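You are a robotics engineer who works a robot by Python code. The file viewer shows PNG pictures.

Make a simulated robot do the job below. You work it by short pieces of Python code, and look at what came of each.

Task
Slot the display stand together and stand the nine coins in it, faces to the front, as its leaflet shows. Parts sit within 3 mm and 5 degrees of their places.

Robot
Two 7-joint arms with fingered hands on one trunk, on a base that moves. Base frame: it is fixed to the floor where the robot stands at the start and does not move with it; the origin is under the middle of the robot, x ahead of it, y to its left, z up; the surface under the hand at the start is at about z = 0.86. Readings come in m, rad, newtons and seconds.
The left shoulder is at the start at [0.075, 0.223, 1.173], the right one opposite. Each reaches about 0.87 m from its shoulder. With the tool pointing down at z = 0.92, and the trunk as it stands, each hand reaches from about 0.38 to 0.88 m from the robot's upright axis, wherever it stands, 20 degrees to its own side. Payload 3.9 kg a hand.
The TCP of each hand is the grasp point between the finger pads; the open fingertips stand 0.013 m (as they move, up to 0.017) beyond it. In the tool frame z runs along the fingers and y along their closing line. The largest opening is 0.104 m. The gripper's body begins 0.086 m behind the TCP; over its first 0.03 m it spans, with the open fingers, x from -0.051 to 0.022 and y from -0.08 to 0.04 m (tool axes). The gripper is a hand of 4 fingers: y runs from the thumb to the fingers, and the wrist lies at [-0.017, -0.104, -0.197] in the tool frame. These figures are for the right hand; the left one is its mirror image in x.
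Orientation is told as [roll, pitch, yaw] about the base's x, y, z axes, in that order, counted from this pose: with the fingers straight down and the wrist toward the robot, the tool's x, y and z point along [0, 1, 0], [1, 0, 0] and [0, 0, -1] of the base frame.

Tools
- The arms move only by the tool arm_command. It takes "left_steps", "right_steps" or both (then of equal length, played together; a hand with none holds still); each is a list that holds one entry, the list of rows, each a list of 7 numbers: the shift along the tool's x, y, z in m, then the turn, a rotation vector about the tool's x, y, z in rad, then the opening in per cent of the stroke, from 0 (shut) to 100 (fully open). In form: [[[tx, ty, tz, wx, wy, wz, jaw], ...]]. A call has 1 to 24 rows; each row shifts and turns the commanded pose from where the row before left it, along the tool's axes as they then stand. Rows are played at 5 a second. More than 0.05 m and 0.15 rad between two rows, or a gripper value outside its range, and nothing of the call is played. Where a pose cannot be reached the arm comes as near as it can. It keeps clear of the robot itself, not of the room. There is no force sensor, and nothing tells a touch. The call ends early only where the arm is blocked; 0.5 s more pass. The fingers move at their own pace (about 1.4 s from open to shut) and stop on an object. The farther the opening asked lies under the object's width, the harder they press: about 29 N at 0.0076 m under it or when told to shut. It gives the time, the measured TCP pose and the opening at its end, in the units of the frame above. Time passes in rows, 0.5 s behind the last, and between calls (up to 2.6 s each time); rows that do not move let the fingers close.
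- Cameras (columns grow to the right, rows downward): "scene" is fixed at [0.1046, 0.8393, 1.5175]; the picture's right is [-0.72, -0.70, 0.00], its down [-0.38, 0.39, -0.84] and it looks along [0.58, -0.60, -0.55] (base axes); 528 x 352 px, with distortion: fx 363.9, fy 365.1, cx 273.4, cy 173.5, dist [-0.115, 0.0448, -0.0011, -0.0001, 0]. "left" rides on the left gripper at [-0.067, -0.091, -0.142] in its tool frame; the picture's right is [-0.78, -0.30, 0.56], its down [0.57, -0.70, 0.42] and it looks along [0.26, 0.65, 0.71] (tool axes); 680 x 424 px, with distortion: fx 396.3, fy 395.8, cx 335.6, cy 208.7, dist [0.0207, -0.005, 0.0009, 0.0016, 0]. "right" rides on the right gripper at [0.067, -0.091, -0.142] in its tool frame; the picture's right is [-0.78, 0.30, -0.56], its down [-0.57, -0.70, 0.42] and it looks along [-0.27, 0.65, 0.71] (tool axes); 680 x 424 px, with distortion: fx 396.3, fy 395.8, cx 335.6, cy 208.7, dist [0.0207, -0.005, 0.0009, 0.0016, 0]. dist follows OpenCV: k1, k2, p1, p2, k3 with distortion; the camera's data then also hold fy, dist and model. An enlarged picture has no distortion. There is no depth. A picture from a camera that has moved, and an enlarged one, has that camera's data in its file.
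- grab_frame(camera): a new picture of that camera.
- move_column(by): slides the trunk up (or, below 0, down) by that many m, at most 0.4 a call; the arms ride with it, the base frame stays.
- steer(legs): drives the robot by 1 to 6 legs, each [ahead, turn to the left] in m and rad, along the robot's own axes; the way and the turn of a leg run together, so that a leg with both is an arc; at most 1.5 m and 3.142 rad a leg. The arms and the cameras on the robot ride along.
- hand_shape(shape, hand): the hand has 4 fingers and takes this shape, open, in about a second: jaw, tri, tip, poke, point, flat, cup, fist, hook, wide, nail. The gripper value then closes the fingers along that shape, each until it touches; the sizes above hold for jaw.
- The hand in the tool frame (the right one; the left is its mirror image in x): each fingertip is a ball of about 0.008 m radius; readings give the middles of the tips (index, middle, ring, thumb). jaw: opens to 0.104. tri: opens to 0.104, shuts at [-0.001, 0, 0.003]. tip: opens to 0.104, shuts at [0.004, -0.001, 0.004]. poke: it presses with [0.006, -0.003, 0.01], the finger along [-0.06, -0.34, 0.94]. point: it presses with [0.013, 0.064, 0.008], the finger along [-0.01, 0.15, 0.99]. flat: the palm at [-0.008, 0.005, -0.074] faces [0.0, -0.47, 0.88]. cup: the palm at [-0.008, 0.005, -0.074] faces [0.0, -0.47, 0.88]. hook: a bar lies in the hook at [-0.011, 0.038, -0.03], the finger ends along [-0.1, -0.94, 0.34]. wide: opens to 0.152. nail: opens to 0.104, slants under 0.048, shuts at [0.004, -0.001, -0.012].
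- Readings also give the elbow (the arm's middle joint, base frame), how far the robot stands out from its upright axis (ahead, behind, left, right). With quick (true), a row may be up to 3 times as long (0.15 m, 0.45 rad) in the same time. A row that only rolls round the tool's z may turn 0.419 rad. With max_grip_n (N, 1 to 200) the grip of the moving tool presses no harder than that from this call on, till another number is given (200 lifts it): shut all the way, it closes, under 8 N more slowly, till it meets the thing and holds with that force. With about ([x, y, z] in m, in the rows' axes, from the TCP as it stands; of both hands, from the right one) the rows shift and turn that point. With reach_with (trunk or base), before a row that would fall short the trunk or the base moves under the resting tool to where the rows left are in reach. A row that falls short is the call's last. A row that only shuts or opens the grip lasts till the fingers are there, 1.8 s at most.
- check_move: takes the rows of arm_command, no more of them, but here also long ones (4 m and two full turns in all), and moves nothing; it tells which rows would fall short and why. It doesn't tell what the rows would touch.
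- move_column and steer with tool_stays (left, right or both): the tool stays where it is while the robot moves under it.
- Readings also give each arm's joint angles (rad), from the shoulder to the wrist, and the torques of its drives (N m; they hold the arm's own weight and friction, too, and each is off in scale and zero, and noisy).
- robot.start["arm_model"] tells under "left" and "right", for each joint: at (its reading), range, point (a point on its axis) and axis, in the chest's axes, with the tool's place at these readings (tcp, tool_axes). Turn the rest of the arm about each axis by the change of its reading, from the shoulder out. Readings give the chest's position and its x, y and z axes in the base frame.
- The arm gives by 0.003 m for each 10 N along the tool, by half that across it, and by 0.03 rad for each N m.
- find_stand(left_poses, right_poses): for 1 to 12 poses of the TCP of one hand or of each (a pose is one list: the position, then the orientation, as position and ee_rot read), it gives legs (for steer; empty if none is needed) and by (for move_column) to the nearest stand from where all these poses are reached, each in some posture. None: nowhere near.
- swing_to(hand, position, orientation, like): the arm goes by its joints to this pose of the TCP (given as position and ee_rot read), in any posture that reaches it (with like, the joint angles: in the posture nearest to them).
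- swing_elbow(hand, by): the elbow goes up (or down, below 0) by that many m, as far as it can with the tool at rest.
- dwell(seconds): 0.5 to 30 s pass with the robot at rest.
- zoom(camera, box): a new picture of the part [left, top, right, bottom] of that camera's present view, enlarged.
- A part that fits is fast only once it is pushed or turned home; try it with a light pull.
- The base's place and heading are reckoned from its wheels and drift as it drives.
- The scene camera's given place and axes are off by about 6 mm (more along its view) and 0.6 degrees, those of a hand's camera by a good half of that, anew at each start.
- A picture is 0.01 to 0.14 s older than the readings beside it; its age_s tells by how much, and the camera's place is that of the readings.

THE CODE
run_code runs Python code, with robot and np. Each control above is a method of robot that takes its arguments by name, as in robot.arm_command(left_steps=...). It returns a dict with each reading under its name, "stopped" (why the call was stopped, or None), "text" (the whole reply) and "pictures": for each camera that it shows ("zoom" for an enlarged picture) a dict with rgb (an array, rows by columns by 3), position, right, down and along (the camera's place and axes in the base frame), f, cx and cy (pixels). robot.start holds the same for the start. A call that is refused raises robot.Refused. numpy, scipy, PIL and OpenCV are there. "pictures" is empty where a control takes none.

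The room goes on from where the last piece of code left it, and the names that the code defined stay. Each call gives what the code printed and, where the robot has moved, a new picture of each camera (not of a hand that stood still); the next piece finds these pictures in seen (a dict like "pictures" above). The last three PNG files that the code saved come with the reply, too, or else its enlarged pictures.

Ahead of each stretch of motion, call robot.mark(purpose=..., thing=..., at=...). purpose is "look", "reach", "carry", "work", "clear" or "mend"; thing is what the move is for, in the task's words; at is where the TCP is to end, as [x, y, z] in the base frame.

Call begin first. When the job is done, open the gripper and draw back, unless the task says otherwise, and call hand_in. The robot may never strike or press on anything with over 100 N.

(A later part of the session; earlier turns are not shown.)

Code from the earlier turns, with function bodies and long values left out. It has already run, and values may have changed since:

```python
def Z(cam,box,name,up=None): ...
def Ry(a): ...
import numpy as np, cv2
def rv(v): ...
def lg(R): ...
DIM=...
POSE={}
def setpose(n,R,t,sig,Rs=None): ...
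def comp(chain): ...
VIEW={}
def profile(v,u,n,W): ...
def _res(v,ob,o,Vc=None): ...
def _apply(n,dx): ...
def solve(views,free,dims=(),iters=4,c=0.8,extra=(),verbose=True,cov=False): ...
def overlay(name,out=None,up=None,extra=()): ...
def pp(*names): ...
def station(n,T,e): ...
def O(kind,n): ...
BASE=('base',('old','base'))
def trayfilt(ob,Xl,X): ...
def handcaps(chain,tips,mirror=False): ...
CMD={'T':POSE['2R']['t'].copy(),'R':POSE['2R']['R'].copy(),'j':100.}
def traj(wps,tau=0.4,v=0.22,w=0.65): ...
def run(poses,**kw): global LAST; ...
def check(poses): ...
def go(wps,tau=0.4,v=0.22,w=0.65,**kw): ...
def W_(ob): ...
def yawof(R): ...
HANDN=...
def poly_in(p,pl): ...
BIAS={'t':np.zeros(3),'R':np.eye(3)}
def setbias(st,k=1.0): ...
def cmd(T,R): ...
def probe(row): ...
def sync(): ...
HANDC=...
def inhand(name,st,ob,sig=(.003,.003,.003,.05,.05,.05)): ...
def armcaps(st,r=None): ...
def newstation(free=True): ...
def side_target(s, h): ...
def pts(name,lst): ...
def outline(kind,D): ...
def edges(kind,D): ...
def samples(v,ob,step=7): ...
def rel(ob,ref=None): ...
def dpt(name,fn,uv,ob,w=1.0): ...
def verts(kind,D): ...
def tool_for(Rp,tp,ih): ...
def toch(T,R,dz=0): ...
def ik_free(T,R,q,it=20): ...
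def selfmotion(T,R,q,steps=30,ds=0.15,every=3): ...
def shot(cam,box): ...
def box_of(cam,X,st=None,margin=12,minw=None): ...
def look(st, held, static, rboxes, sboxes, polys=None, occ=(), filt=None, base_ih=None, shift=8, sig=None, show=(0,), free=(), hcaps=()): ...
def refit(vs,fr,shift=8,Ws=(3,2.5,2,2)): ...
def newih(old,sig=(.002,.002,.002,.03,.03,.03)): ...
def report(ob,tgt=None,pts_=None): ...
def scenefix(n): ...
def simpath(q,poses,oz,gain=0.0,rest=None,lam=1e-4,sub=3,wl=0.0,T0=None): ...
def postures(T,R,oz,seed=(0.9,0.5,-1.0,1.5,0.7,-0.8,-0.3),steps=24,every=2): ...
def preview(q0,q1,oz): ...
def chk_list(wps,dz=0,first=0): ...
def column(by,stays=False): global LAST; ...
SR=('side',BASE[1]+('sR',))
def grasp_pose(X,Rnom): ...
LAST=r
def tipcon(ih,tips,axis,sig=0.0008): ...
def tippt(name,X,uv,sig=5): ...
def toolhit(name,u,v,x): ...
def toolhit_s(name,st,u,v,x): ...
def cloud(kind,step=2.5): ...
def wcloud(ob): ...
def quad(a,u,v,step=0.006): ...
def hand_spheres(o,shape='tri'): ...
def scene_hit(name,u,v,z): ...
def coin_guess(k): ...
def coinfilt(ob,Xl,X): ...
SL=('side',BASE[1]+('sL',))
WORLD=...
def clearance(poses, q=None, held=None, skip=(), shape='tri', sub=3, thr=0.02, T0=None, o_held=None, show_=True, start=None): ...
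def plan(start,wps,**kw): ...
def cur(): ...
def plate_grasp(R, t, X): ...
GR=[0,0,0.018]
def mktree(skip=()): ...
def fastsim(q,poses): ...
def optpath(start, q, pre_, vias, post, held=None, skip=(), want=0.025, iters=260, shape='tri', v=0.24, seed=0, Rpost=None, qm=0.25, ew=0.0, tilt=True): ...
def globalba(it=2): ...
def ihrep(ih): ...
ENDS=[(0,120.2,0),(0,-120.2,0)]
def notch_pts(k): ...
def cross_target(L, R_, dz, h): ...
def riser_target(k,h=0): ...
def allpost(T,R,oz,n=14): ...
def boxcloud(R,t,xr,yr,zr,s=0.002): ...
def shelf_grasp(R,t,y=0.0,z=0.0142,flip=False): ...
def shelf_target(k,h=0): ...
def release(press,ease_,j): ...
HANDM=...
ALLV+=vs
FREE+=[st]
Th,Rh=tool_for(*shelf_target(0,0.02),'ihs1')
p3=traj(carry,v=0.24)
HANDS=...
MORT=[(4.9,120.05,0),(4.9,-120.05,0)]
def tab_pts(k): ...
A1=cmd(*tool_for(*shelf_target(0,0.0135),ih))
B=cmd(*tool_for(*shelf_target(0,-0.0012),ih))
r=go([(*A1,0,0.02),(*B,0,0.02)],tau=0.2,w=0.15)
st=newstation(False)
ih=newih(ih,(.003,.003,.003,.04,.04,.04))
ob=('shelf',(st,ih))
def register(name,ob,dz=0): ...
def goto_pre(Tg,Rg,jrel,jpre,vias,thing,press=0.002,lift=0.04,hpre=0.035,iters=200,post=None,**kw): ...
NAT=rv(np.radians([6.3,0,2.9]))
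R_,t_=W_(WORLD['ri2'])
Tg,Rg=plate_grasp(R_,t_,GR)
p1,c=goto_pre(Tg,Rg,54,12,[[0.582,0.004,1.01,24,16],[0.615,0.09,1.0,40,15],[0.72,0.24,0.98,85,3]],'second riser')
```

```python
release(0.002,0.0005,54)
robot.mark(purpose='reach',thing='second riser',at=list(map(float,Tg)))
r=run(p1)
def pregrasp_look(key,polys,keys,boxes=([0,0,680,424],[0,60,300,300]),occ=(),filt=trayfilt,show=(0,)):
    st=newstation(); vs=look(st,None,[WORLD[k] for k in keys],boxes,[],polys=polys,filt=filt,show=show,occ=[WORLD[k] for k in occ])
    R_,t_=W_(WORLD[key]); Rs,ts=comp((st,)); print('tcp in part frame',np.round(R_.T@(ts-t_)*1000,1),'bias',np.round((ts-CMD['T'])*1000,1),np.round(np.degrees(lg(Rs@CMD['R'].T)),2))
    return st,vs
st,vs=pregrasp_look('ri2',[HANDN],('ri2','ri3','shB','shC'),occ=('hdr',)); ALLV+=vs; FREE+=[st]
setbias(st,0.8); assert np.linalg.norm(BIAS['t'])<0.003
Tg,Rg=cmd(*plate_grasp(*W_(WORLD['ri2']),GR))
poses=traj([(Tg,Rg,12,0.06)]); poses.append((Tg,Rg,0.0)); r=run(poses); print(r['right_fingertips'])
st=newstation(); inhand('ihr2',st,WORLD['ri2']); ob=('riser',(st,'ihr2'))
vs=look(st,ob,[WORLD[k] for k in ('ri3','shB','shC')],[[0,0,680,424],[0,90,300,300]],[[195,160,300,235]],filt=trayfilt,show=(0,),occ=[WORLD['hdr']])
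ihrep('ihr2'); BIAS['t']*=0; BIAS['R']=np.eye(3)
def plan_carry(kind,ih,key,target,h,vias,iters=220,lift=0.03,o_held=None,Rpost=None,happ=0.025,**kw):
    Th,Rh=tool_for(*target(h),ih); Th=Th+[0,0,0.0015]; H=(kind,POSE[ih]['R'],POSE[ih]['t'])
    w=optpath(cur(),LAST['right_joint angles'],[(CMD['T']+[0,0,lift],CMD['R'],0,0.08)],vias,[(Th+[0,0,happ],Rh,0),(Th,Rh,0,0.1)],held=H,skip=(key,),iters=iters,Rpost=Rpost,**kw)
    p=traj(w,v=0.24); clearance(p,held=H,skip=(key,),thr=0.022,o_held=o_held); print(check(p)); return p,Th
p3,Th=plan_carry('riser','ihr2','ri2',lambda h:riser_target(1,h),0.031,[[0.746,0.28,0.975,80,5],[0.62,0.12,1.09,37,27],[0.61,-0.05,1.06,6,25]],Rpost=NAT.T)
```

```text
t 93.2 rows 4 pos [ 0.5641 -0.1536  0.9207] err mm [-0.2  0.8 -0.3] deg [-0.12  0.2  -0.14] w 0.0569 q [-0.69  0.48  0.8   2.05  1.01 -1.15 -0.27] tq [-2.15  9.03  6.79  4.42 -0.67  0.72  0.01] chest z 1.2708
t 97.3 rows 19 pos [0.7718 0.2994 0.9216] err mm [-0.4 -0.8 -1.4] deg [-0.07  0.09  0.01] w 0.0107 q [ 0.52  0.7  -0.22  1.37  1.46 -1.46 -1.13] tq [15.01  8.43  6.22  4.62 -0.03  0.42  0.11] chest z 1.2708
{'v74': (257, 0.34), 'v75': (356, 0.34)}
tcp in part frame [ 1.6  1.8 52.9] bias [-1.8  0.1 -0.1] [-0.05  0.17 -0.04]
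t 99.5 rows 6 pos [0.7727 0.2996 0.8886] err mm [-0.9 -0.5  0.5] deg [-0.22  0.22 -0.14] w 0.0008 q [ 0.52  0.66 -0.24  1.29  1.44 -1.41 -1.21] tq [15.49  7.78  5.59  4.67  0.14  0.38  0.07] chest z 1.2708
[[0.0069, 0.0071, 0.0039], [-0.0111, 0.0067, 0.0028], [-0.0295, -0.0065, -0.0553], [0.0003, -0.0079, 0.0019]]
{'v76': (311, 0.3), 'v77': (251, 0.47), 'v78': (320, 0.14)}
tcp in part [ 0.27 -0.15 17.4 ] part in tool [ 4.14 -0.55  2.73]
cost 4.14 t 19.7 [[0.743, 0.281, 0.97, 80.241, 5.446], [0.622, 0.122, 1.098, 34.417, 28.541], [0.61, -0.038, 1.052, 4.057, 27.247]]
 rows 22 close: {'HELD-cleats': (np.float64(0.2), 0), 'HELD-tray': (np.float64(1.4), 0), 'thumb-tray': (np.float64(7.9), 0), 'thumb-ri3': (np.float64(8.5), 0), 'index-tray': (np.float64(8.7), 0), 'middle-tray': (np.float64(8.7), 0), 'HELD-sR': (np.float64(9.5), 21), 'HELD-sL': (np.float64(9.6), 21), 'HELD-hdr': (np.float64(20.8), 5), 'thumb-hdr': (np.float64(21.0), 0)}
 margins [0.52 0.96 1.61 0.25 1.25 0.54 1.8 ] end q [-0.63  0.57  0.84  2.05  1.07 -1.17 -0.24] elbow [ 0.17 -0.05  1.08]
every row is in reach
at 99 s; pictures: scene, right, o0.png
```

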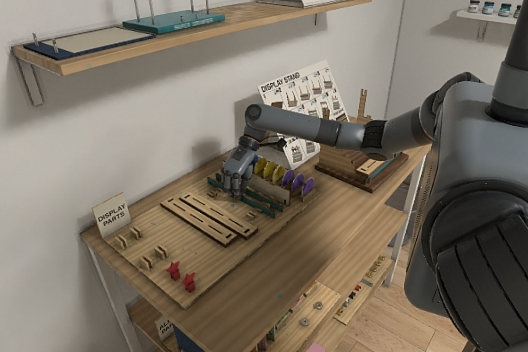

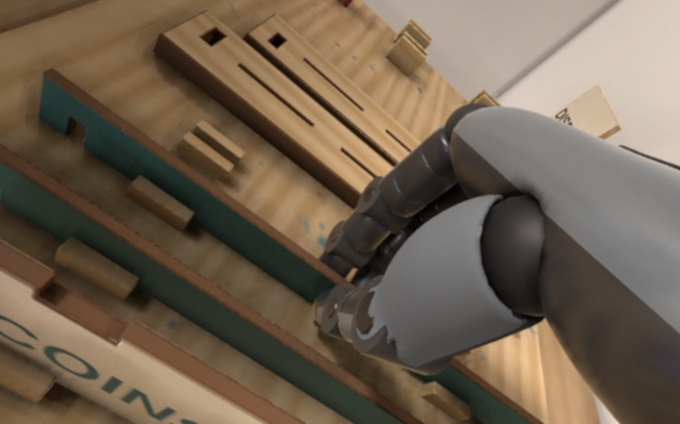

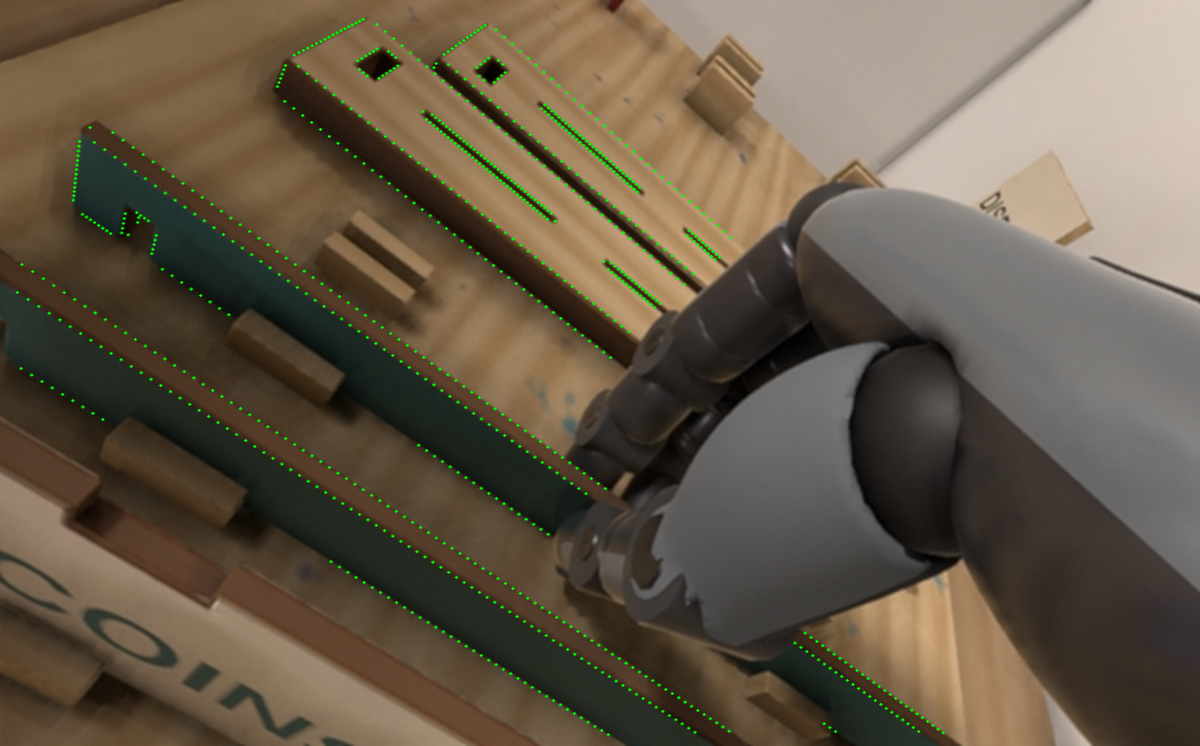

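```python
robot.mark(purpose='carry',thing='second riser',at=list(map(float,Th-[0,0,0.032])))
del WORLD['ri2']
r=run(p3); print(r['right_fingertips'])
def placed(): return [WORLD[k] for k in WORLD if k[0]=='P']
def stand_look(kind,ih0,polys,free=True,show=(0,1,3),shift=10,sig=(.003,.003,.003,.05,.05,.05),rb=([0,0,680,424],[0,20,220,200],[380,290,600,424]),sb=([305,110,420,200],),filt=None):
    st=newstation(free); ih=newih(ih0,sig); ob=(kind,(st,ih))
    vs=look(st,ob,[BASE,SL,SR]+placed(),rb,sb,polys=polys,show=show,shift=shift,filt=filt)
    ihrep(ih); print('bias',np.round((POSE[st]['t']-CMD['T'])*1000,1),np.round(np.degrees(lg(POSE[st]['R']@CMD['R'].T)),2))
    return st,ih,ob,vs
st,ih,ob,vs=stand_look('riser','ihr2',[HANDC]); report(ob,pts_=ENDS); print(np.array(notch_pts(1))*1000)
```

```text
t 104.3 rows 22 pos [ 0.6068 -0.1493  0.9695] err mm [ 0.1 -1.   0.6] deg [-0.06  0.07  0.23] w 0.0 q [-0.62  0.56  0.84  2.05  1.06 -1.19 -0.24] tq [-1.35  9.86  7.08  5.09 -0.68  0.9   0.16] chest z 1.2728
[[0.0069, 0.0071, 0.0039], [-0.0111, 0.0067, 0.0028], [-0.0307, -0.0042, -0.0649], [0.0003, -0.0079, 0.0019]]
{'v80': (315, 0.56), 'v81': (253, 0.43), 'v82': (163, 0.55), 'v83': (401, 0.33)}
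tcp in part [ 1.16 -1.15 17.94] part in tool [ 4.98 -1.91  3.52]
bias [-1.  -0.8 -0.3] [0.   0.11 0.39]
in base [-21.86  -0.28  70.2 ] [-1.34  0.92 -0.48]
[[ -20.9   119.88   67.38]
 [ -22.82 -120.44   73.01]]
[[ -19.6114  119.8137   50.1781]
 [ -19.724  -120.0511   50.6524]]
at 104 s; pictures: scene, right, o0.png, o1.png, o2.png
```

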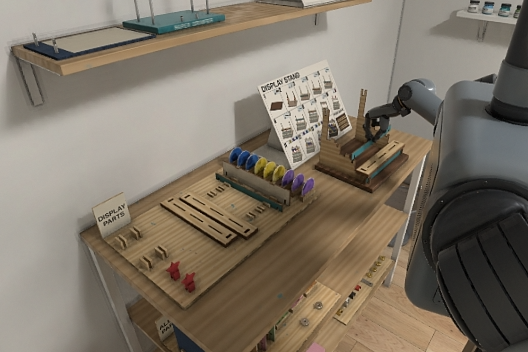

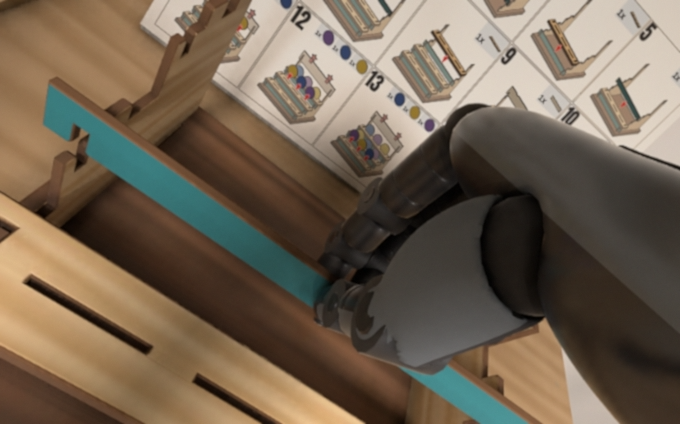

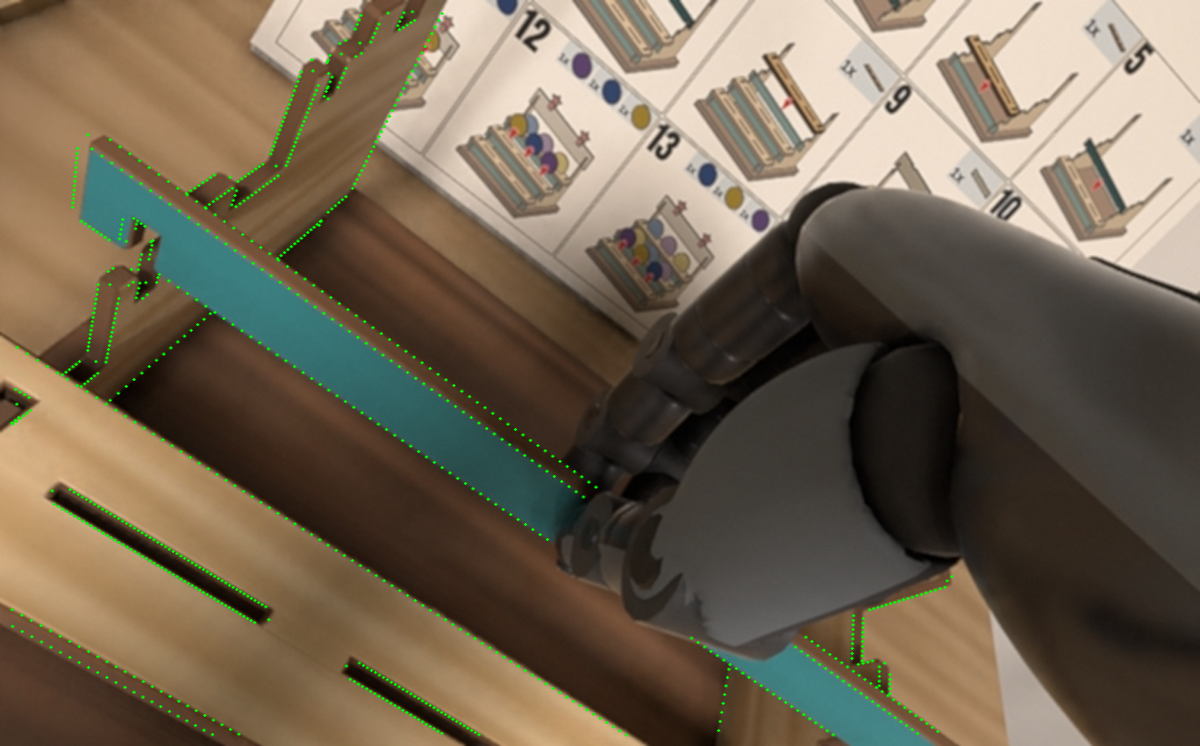

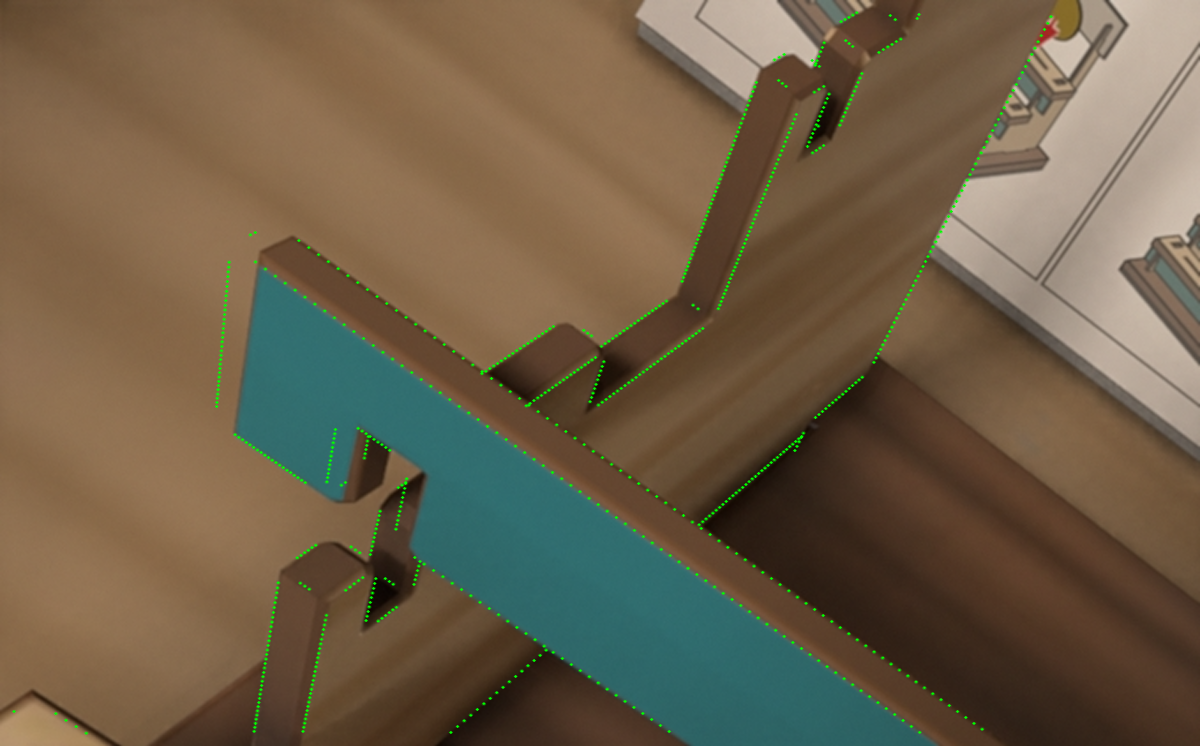

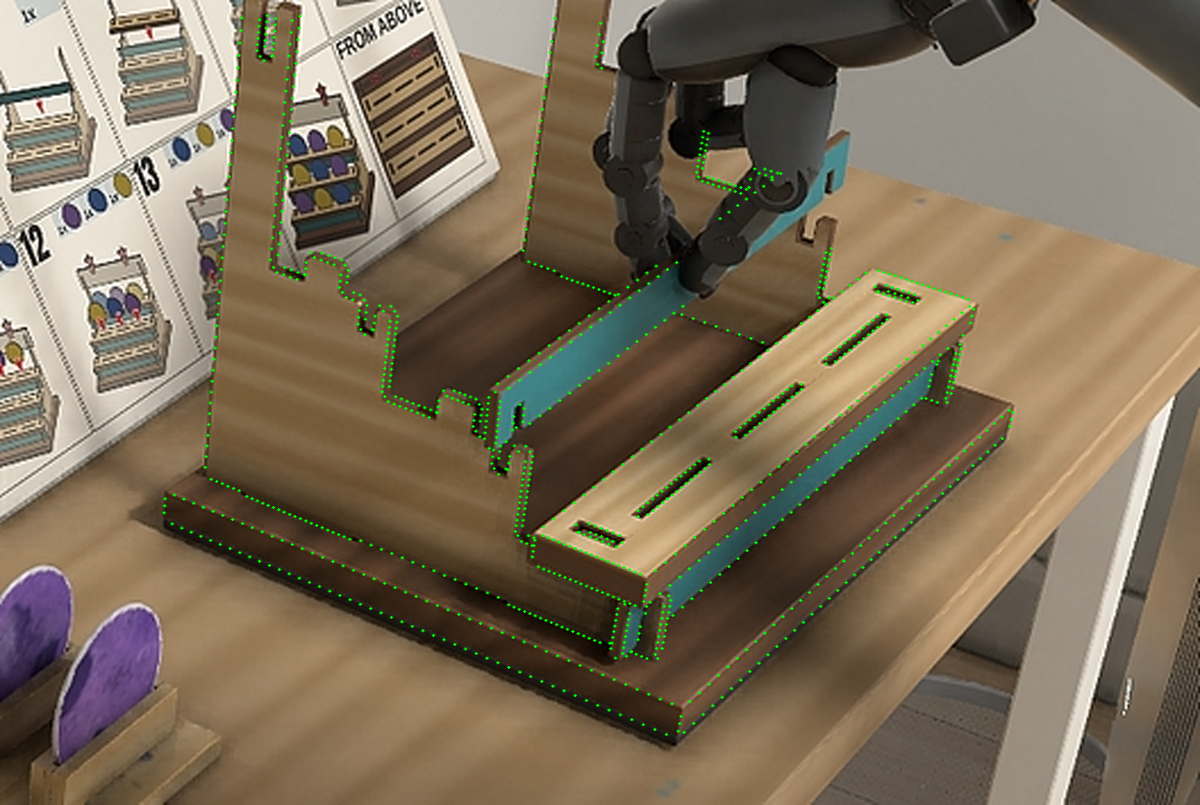

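```python
def axis_search(vs,ob,axis=1,rng_=0.007):
    n_=ob[1][-1]; t0=POSE[n_]['t'].copy(); V=verts(ob[0],DIM[ob[0]]); offs=np.arange(-rng_,rng_+1e-6,0.0003); sc=[]
    for o in offs:
        POSE[n_]['t']=t0+POSE[n_]['R'][:,axis]*o; tot=0
        for nm in vs:
            v=VIEW[nm]; s=samples(v,ob,4)
            if s is None: continue
            I,S,u,n=s; dv=V[I[:,1]]-V[I[:,0]]; k=np.abs(dv[:,axis])<1e-6
            if k.sum()<2: continue
            ss,g=profile(v,u[k],n[k],1.5*v['up']); tot+=np.sqrt(np.minimum(g[:,2:-2].max(1),25)).mean()*min(k.sum(),60)
        sc.append(tot)
    o=offs[int(np.argmax(sc))]; POSE[n_]['t']=t0+POSE[n_]['R'][:,axis]*o; POSE[n_]['t0']=POSE[n_]['t'].copy(); print('axis shift mm',round(o*1000,1)); return o
def polish(vs,ob,st,show=(1,),axis=1,free=()):
    axis_search(vs,ob,axis); refit(vs,[st,ob[1][-1]]+list(free),0,(2.5,2,2))
    for i,k in enumerate(show): overlay(vs[k],f'o{i}')
    ihrep(ob[1][-1])
polish(vs,ob,st,(1,2)); report(ob,pts_=ENDS)
```

```text
axis shift mm -2.2
{'v80': (323, 0.57), 'v81': (271, 0.48), 'v82': (162, 0.69), 'v83': (401, 0.33)}
tcp in part [ 0.32  0.35 19.04] part in tool [ 5.33 -1.94  3.56]
in base [-21.16  -1.83  69.13] [-1.38  1.27 -0.52]
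[[ -20.13  118.33   66.22]
 [ -22.2  -121.99   72.03]]
at 104 s; pictures: o0.png, o1.png
```

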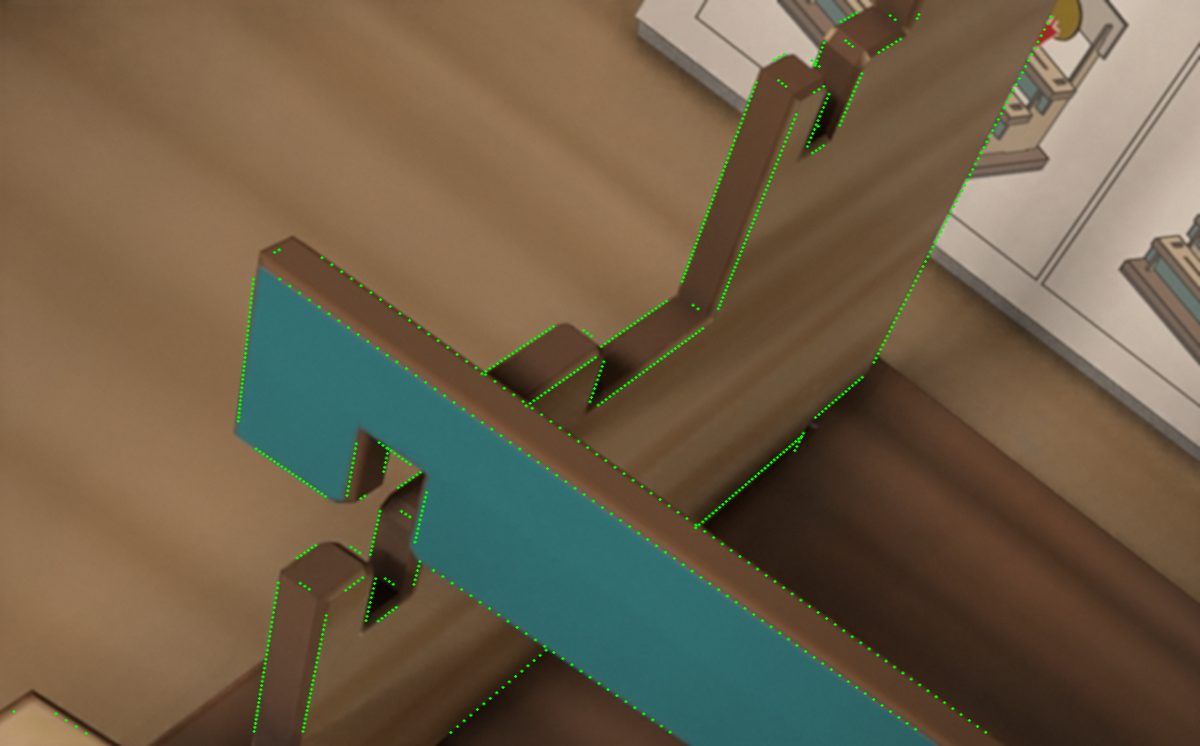

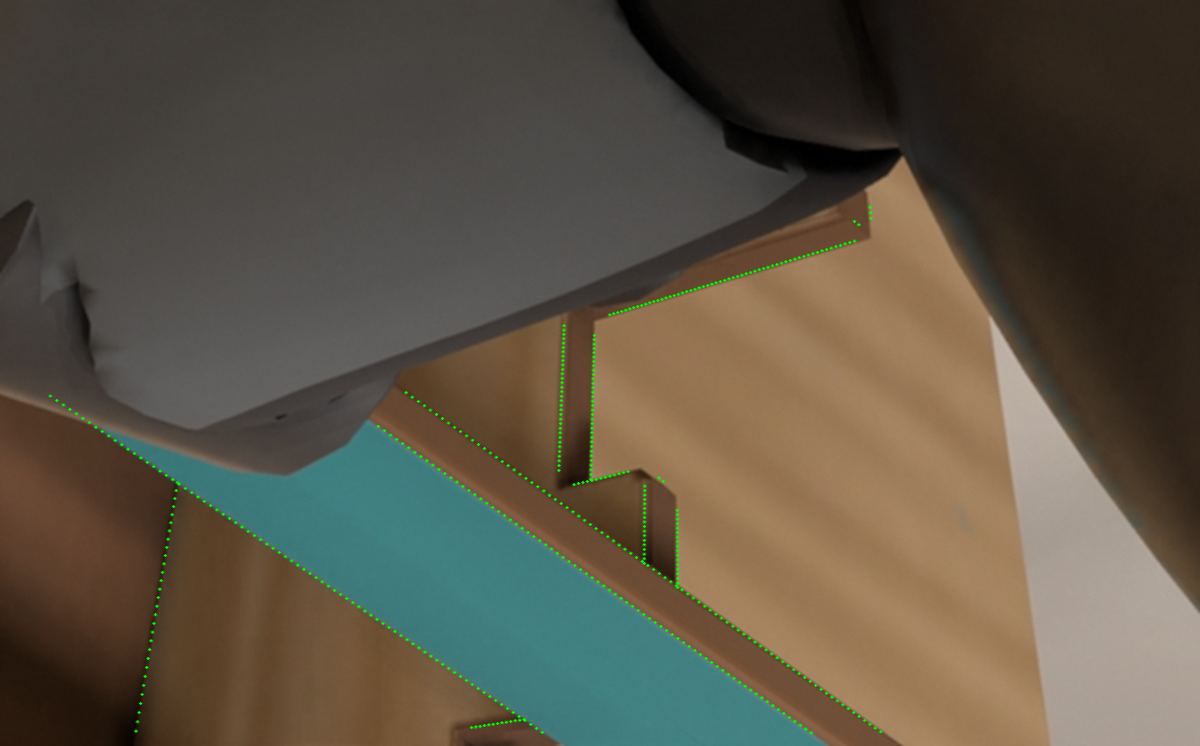

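```python
def insert(target,h1,h2,thing,v1=0.025,v2=0.02):
    setbias(st); A1=cmd(*tool_for(*target(h1),ih)); B=cmd(*tool_for(*target(h2),ih))
    robot.mark(purpose='work',thing=thing,at=list(map(float,B[0])))
    return go([(*A1,0,v1),(*B,0,v2)],tau=0.2,w=0.15)
insert(lambda h:riser_target(1,h),0.019,-0.001,'second riser into the middle notches')
st,ih,ob,vs=stand_look('riser',ih,[HANDC],free=False,show=(3,),shift=6); polish(vs,ob,st,(3,1)); report(ob,pts_=ENDS)
```

```text
t 106.5 rows 9 pos [ 0.6061 -0.1483  0.9403] err mm [-1.6 -1.4  2.9] deg [-0.21 -0.08 -0.28] w 0.0 q [-0.61  0.52  0.8   2.    1.06 -1.12 -0.3 ] tq [-1.48  8.42  5.42  4.29 -0.35  0.52  0.01] chest z 1.2728
{'v85': (339, 0.38), 'v86': (270, 0.63), 'v87': (189, 0.34), 'v88': (366, 0.48)}
tcp in part [-0.23 -0.01 19.79] part in tool [ 5.32 -2.04  3.12]
bias [-1.6 -0.9  2. ] [-0.15 -0.08 -0.18]
axis shift mm -0.1
{'v85': (339, 0.4), 'v86': (270, 0.64), 'v87': (189, 0.35), 'v88': (366, 0.48)}
tcp in part [-0.28 -0.04 19.86] part in tool [ 5.34 -2.03  3.12]
in base [-19.67   0.1   39.  ] [-0.27 -0.2  -0.16]
[[ -19.33  120.3    38.44]
 [ -20.   -120.09   39.56]]
at 107 s; pictures: scene, right, o0.png, o1.png
```

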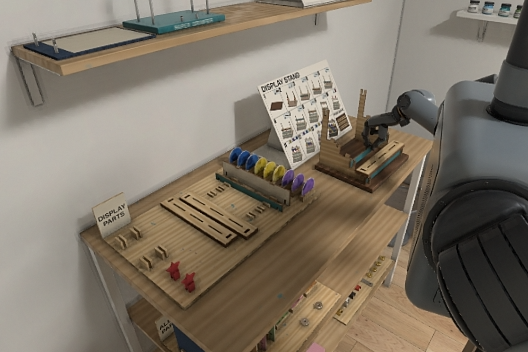

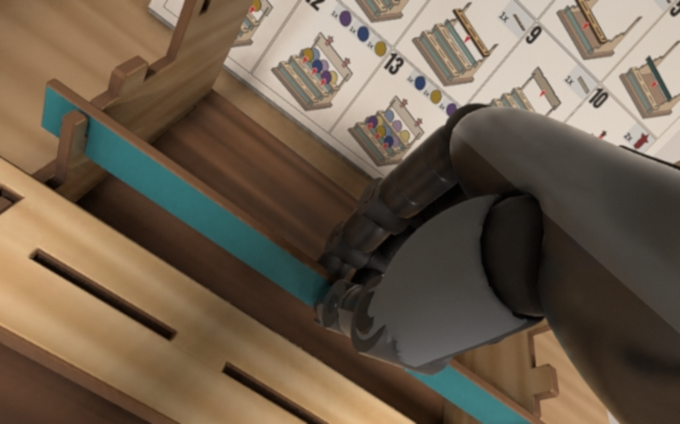

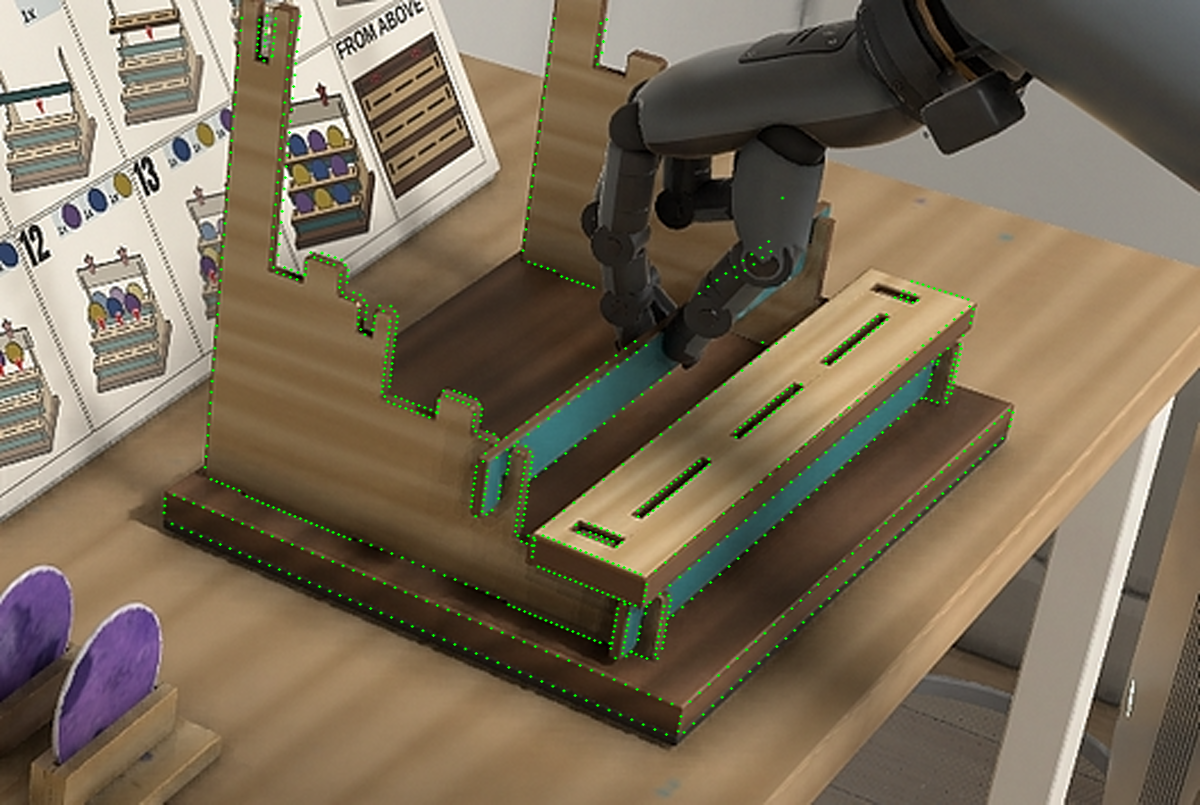

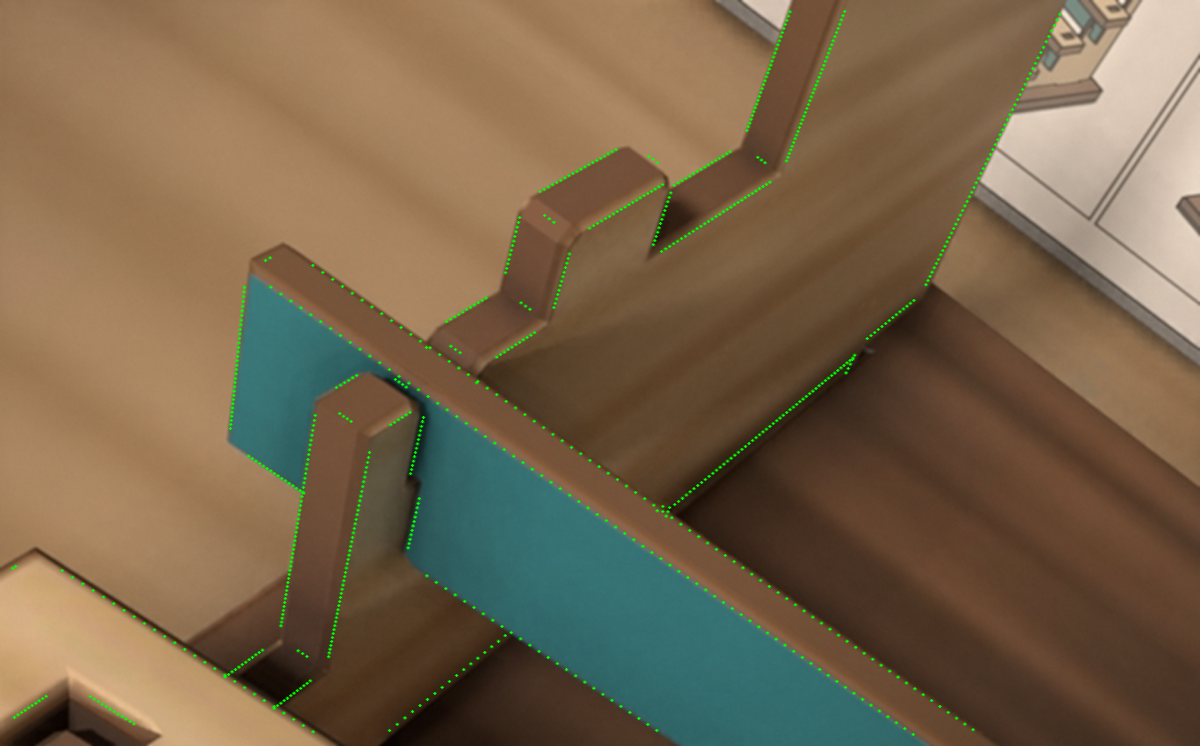

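```python
register('ri2',ob)
R_,t_=W_(WORLD['shC']); print(R_.T@(W_(WORLD['shB'])[1]-t_)*1000)
Tg,Rg=shelf_grasp(R_,t_,-0.002,0.0128); Tn=Tg+R_@np.array([-0.0045,0,0.0095])
def goto_pre(Tg,Rg,jrel,jpre,vias,lift=0.04,hpre=0.035,iters=200,post=None,ease_=0.0005,**kw):
    T0=CMD['T']+[0,0,ease_]; R0c=CMD['R'].copy()
    w=optpath((T0,R0c,jrel),LAST['right_joint angles'],[(T0+[0,0,lift],R0c,jrel,0.12)],vias,post or [(Tg+[0,0,hpre+0.03],Rg,jpre),(Tg+[0,0,hpre],Rg,jpre,0.12)],iters=iters,**kw)
    p1=plan((T0,R0c,jrel),w,v=0.24); s1=clearance(p1,start=(T0,R0c,jrel))
    p2=plan(p1[-1],[(Tg,Rg,jpre,0.06)]); clearance(p2,q=s1[-1][0],start=p1[-1],thr=0.01); c=check(p1+p2); print(c)
    return p1,c
p1,c=goto_pre(Tn,Rg,15,44,[[0.60,0.0,1.02,26,17],[0.625,0.09,1.0,42,15],[0.735,0.3,0.96,85,4]],hpre=0.015,ease_=0.002)
assert 'every' in c
release(0,0.002,15)
robot.mark(purpose='reach',thing='second shelf',at=list(map(float,Tg)))
r=run(p1)
st,vs=pregrasp_look('shC',[HANDM],('shB','shC','ri3'),occ=('hdr',))
Rs,ts=comp((st,)); print('tips',(np.array(r['right_fingertips'])@Rs.T+ts-t_)@R_*1000)
```

```text
[ 53.8576 -23.1821  -0.0251]
cost 3.96 t 10.7 [[0.599, -0.002, 1.015, 31.724, 14.042], [0.616, 0.053, 1.004, 38.359, 16.631], [0.744, 0.336, 0.953, 82.264, 6.084]]
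 rows 19 close: {'thumb-Pri2': (np.float64(3.7), 0), 'index-Pri2': (np.float64(6.8), 0), 'middle-Pri2': (np.float64(7.8), 0), 'index-shC': (np.float64(13.0), 18), 'middle-shB': (np.float64(13.0), 18), 'thumb-shC': (np.float64(16.8), 18), 'index-shB': (np.float64(16.9), 18)}
 margins [0.53 0.93 1.7  0.34 1.41 0.55 2.07] end q [ 0.63  0.6  -0.42  1.36  1.3  -1.34 -0.93] elbow [0.49 0.1  1.1 ]
 rows 4 close: {'index-shC': (np.float64(-0.7), 3), 'middle-shB': (np.float64(-0.6), 3), 'index-shB': (np.float64(2.4), 3), 'thumb-shC': (np.float64(6.5), 3)}
 margins [1.78 0.99 2.14 1.16 1.57 0.67 2.04] end q [ 0.63  0.58 -0.43  1.33  1.29 -1.31 -0.96] elbow [0.49 0.1  1.09]
every row is in reach
t 108.2 rows 2 pos [ 0.6062 -0.1482  0.9402] err mm [-1.5 -1.3  0.8] deg [-0.23  0.09 -0.39] w 0.0172 q [-0.61  0.52  0.8   2.    1.06 -1.12 -0.3 ] tq [-1.27  9.84  6.41  4.96 -0.63  0.81  0.13] chest z 1.2731
t 112.4 rows 19 pos [0.7654 0.388  0.9076] err mm [-0.2 -0.1  0.5] deg [ 0.09  0.13 -0.01] w 0.0448 q [ 0.64  0.6  -0.43  1.35  1.3  -1.33 -0.93] tq [15.78  5.56  5.84  5.27 -0.24  0.57  0.07] chest z 1.2731
{'v89': (230, 0.4), 'v90': (362, 0.27)}
tcp in part frame [-3.7 -1.2 37. ] bias [-0.8  0.2 -0.3] [0.09 0.1  0.05]
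tips [[ 26.8964   8.6054  33.0196]
 [ 26.2012 -13.003   33.4798]
 [-10.5094 -31.1467  90.4054]
 [-35.0138  -1.4925  33.4879]]
at 112 s; pictures: scene, right, o0.png
```

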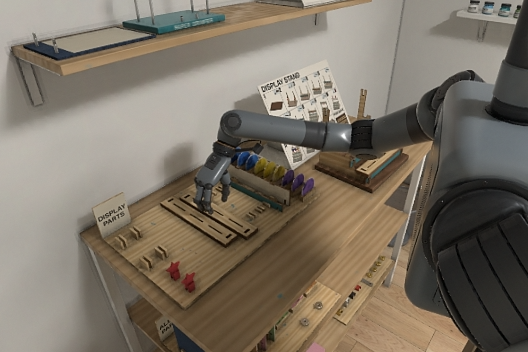

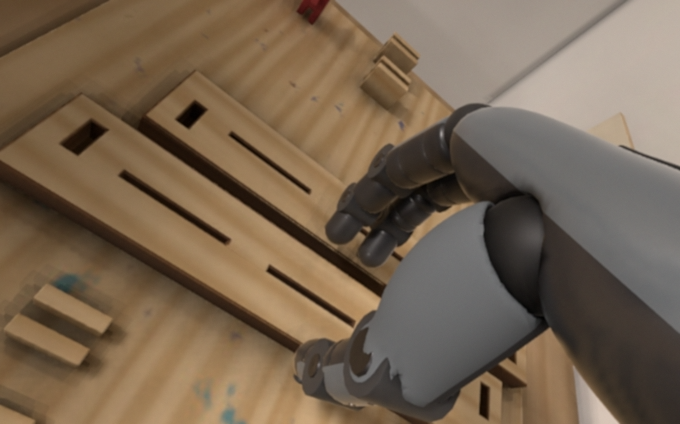

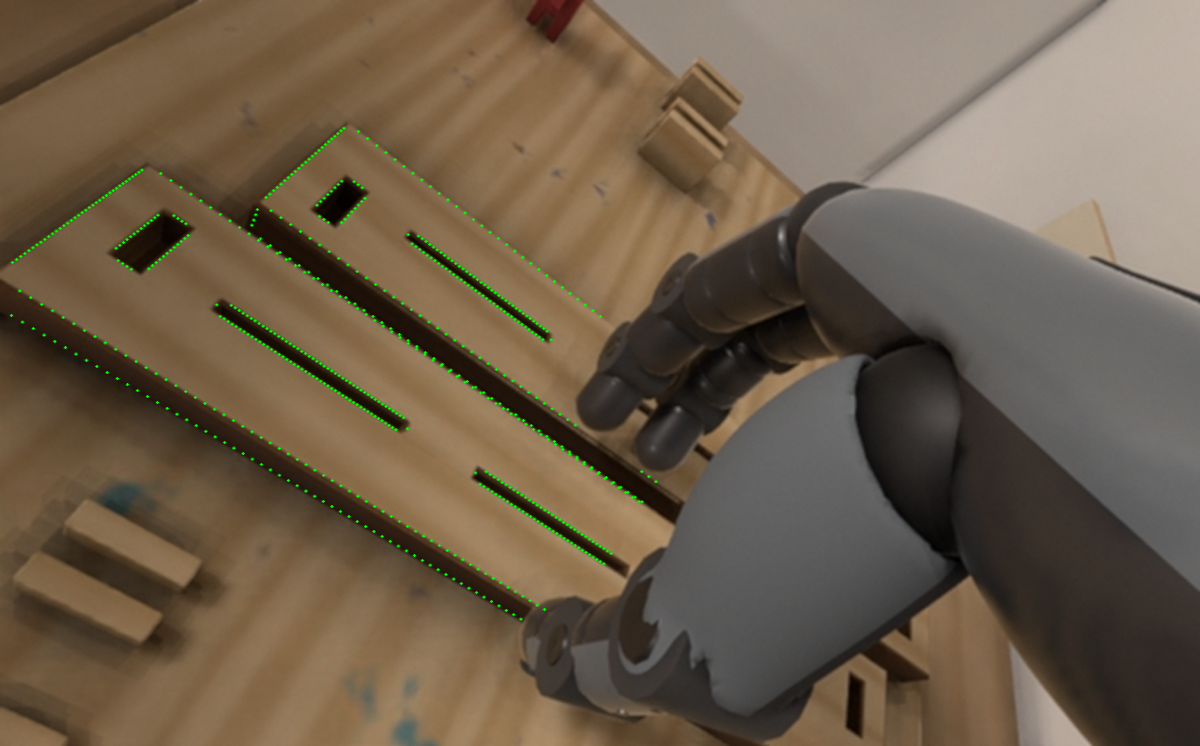

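```python
import inspect
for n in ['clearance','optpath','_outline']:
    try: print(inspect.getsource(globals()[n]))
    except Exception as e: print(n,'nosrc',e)
print(DIM['star'] if 'star' in DIM else None, DIM.get('foot'))
p=Z('right',[0,0,680,424],'now_r',1.5); p=Z('scene',[100,60,440,290],'now_s',2)
print(CMD['T'],CMD['j'],Tn,Tg,st)
```

```text
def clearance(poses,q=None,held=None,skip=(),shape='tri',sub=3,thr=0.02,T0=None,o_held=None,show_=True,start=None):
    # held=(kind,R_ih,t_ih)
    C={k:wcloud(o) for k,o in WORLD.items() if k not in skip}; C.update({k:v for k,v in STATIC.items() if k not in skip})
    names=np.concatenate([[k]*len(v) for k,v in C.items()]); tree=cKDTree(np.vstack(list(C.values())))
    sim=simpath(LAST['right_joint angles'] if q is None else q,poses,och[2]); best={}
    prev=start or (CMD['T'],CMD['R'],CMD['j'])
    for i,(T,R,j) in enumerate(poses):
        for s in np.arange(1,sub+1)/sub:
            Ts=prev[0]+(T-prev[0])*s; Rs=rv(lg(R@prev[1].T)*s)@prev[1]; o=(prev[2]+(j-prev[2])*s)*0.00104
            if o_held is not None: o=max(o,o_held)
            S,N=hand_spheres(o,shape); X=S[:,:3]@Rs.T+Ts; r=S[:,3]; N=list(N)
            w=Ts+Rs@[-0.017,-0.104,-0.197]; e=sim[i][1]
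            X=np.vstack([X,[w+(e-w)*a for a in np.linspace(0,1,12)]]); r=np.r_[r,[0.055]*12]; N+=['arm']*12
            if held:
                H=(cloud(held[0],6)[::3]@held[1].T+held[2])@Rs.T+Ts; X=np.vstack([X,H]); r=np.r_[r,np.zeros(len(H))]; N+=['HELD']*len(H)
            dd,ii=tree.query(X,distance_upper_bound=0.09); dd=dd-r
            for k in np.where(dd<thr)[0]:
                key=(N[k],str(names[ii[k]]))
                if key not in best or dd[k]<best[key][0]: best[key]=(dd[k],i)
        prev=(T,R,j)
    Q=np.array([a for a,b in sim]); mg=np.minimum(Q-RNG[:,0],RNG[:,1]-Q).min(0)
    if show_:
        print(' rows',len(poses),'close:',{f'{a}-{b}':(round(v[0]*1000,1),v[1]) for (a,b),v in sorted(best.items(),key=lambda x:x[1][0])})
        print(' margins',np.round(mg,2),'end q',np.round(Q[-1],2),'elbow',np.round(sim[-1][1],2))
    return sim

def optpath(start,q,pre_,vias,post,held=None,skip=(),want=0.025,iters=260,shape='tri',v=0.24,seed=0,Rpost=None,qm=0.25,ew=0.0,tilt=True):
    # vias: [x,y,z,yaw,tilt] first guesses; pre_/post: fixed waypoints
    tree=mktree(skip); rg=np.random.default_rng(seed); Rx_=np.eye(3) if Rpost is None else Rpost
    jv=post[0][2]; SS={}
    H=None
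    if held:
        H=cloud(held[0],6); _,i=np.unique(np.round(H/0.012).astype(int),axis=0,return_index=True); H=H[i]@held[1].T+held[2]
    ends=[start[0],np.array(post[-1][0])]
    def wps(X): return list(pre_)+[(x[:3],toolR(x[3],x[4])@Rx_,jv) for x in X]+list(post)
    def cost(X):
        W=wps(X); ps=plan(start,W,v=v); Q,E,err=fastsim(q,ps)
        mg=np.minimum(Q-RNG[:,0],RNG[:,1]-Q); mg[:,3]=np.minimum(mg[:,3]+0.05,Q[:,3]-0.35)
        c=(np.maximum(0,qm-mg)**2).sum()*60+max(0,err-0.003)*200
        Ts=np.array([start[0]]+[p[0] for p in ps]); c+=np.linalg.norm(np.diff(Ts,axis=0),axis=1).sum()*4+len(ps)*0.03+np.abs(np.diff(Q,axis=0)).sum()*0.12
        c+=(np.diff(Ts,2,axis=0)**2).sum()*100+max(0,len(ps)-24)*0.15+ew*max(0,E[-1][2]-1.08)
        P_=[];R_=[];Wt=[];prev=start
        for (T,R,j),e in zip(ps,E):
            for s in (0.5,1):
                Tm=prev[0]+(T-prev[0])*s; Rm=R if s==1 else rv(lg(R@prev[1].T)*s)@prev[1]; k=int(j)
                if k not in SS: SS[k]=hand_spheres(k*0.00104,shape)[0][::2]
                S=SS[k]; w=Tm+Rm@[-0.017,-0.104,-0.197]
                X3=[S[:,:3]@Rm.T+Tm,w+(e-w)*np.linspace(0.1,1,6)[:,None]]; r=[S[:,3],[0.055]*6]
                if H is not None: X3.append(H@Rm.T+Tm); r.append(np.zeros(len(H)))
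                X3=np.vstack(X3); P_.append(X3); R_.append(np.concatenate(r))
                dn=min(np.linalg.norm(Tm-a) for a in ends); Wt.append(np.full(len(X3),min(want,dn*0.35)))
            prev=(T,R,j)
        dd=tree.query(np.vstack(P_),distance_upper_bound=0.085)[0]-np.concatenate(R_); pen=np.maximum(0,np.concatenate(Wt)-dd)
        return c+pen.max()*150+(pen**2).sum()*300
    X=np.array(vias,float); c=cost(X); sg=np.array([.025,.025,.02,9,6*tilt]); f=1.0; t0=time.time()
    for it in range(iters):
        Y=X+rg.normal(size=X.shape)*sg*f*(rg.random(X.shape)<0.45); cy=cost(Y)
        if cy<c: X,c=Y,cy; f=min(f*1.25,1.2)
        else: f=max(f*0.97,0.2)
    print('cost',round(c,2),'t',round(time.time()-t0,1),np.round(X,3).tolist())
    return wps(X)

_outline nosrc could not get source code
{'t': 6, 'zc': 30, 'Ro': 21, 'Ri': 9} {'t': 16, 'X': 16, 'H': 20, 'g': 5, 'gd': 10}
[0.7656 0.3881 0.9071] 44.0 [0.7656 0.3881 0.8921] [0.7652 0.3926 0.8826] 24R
at 112 s; pictures: now_r.png, now_s.png
```

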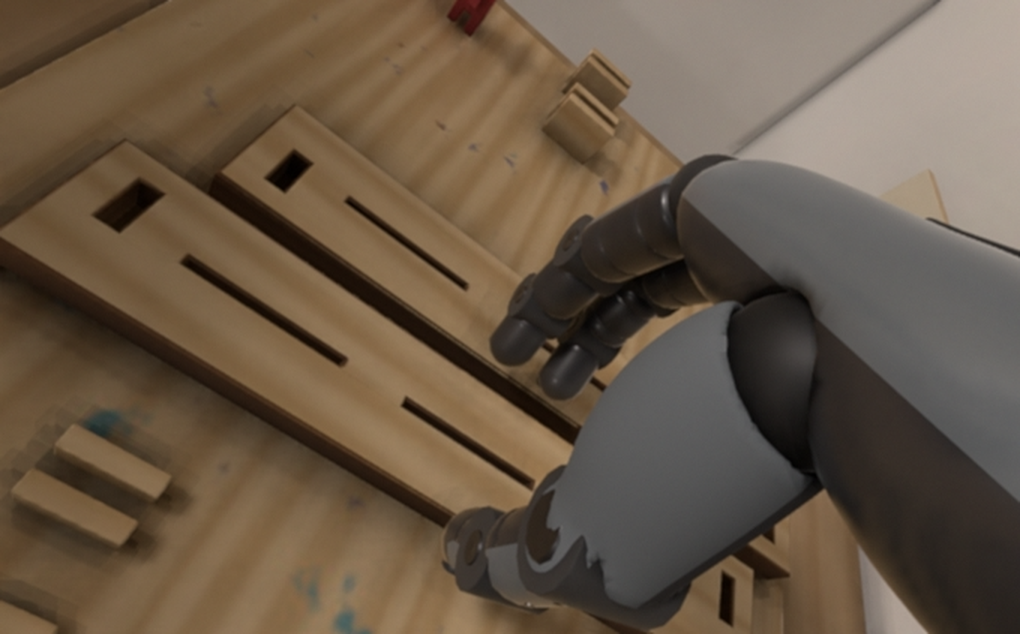

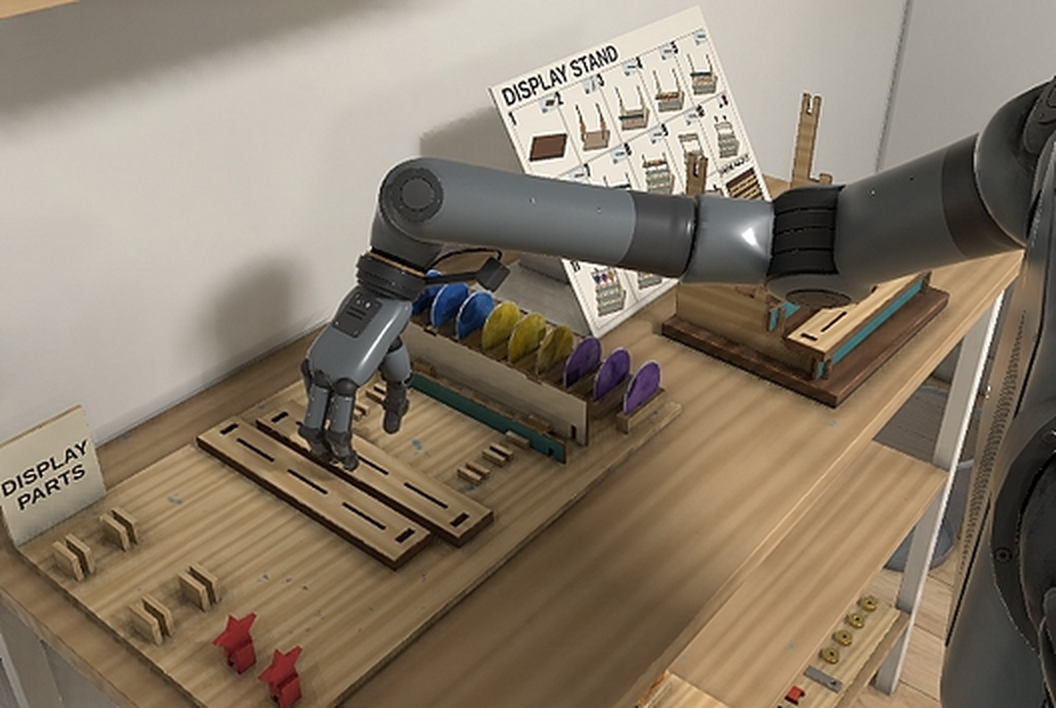

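```python
setbias(st,0.8)
R_,t_=W_(WORLD['shC'])
Tn1=Tg+R_@np.array([-0.0045,0,0.0092]); Tn2=Tg+R_@np.array([0.0003,0,0.0080])
A=cmd(Tn1,Rg); B=cmd(Tn2,Rg)
print(A[0],B[0],BIAS['t'])
robot.mark(purpose='reach',thing='second shelf',at=list(map(float,Tg)))
poses=traj([(*A,44,0.04)],tau=0.2)
poses+=plan(poses[-1],[(*B,68,0.012)],tau=0.2)
print(len(poses),check(poses))
r=run(poses); print(r['right_fingertips'])
p=Z('right',[0,0,680,424],'now_r',1.5)
```

```text
[0.7663 0.388  0.8921] [0.7658 0.3928 0.8909] [-0.0007  0.0001 -0.0002]
7 every row is in reach
t 114.9 rows 7 pos [0.7658 0.3931 0.8912] err mm [-0.   0.3  0.3] deg [0.41 0.06 0.15] w 0.072 q [ 0.64  0.57 -0.44  1.31  1.3  -1.3  -0.96] tq [16.03  4.63  5.27  4.28 -0.2   0.35 -0.02] chest z 1.2731
[[0.0109, 0.0463, 0.0032], [-0.0114, 0.0467, 0.0044], [-0.0298, -0.0067, -0.0535], [0.0002, -0.0444, 0.0029]]
at 115 s; pictures: scene, right, now_r.png
```

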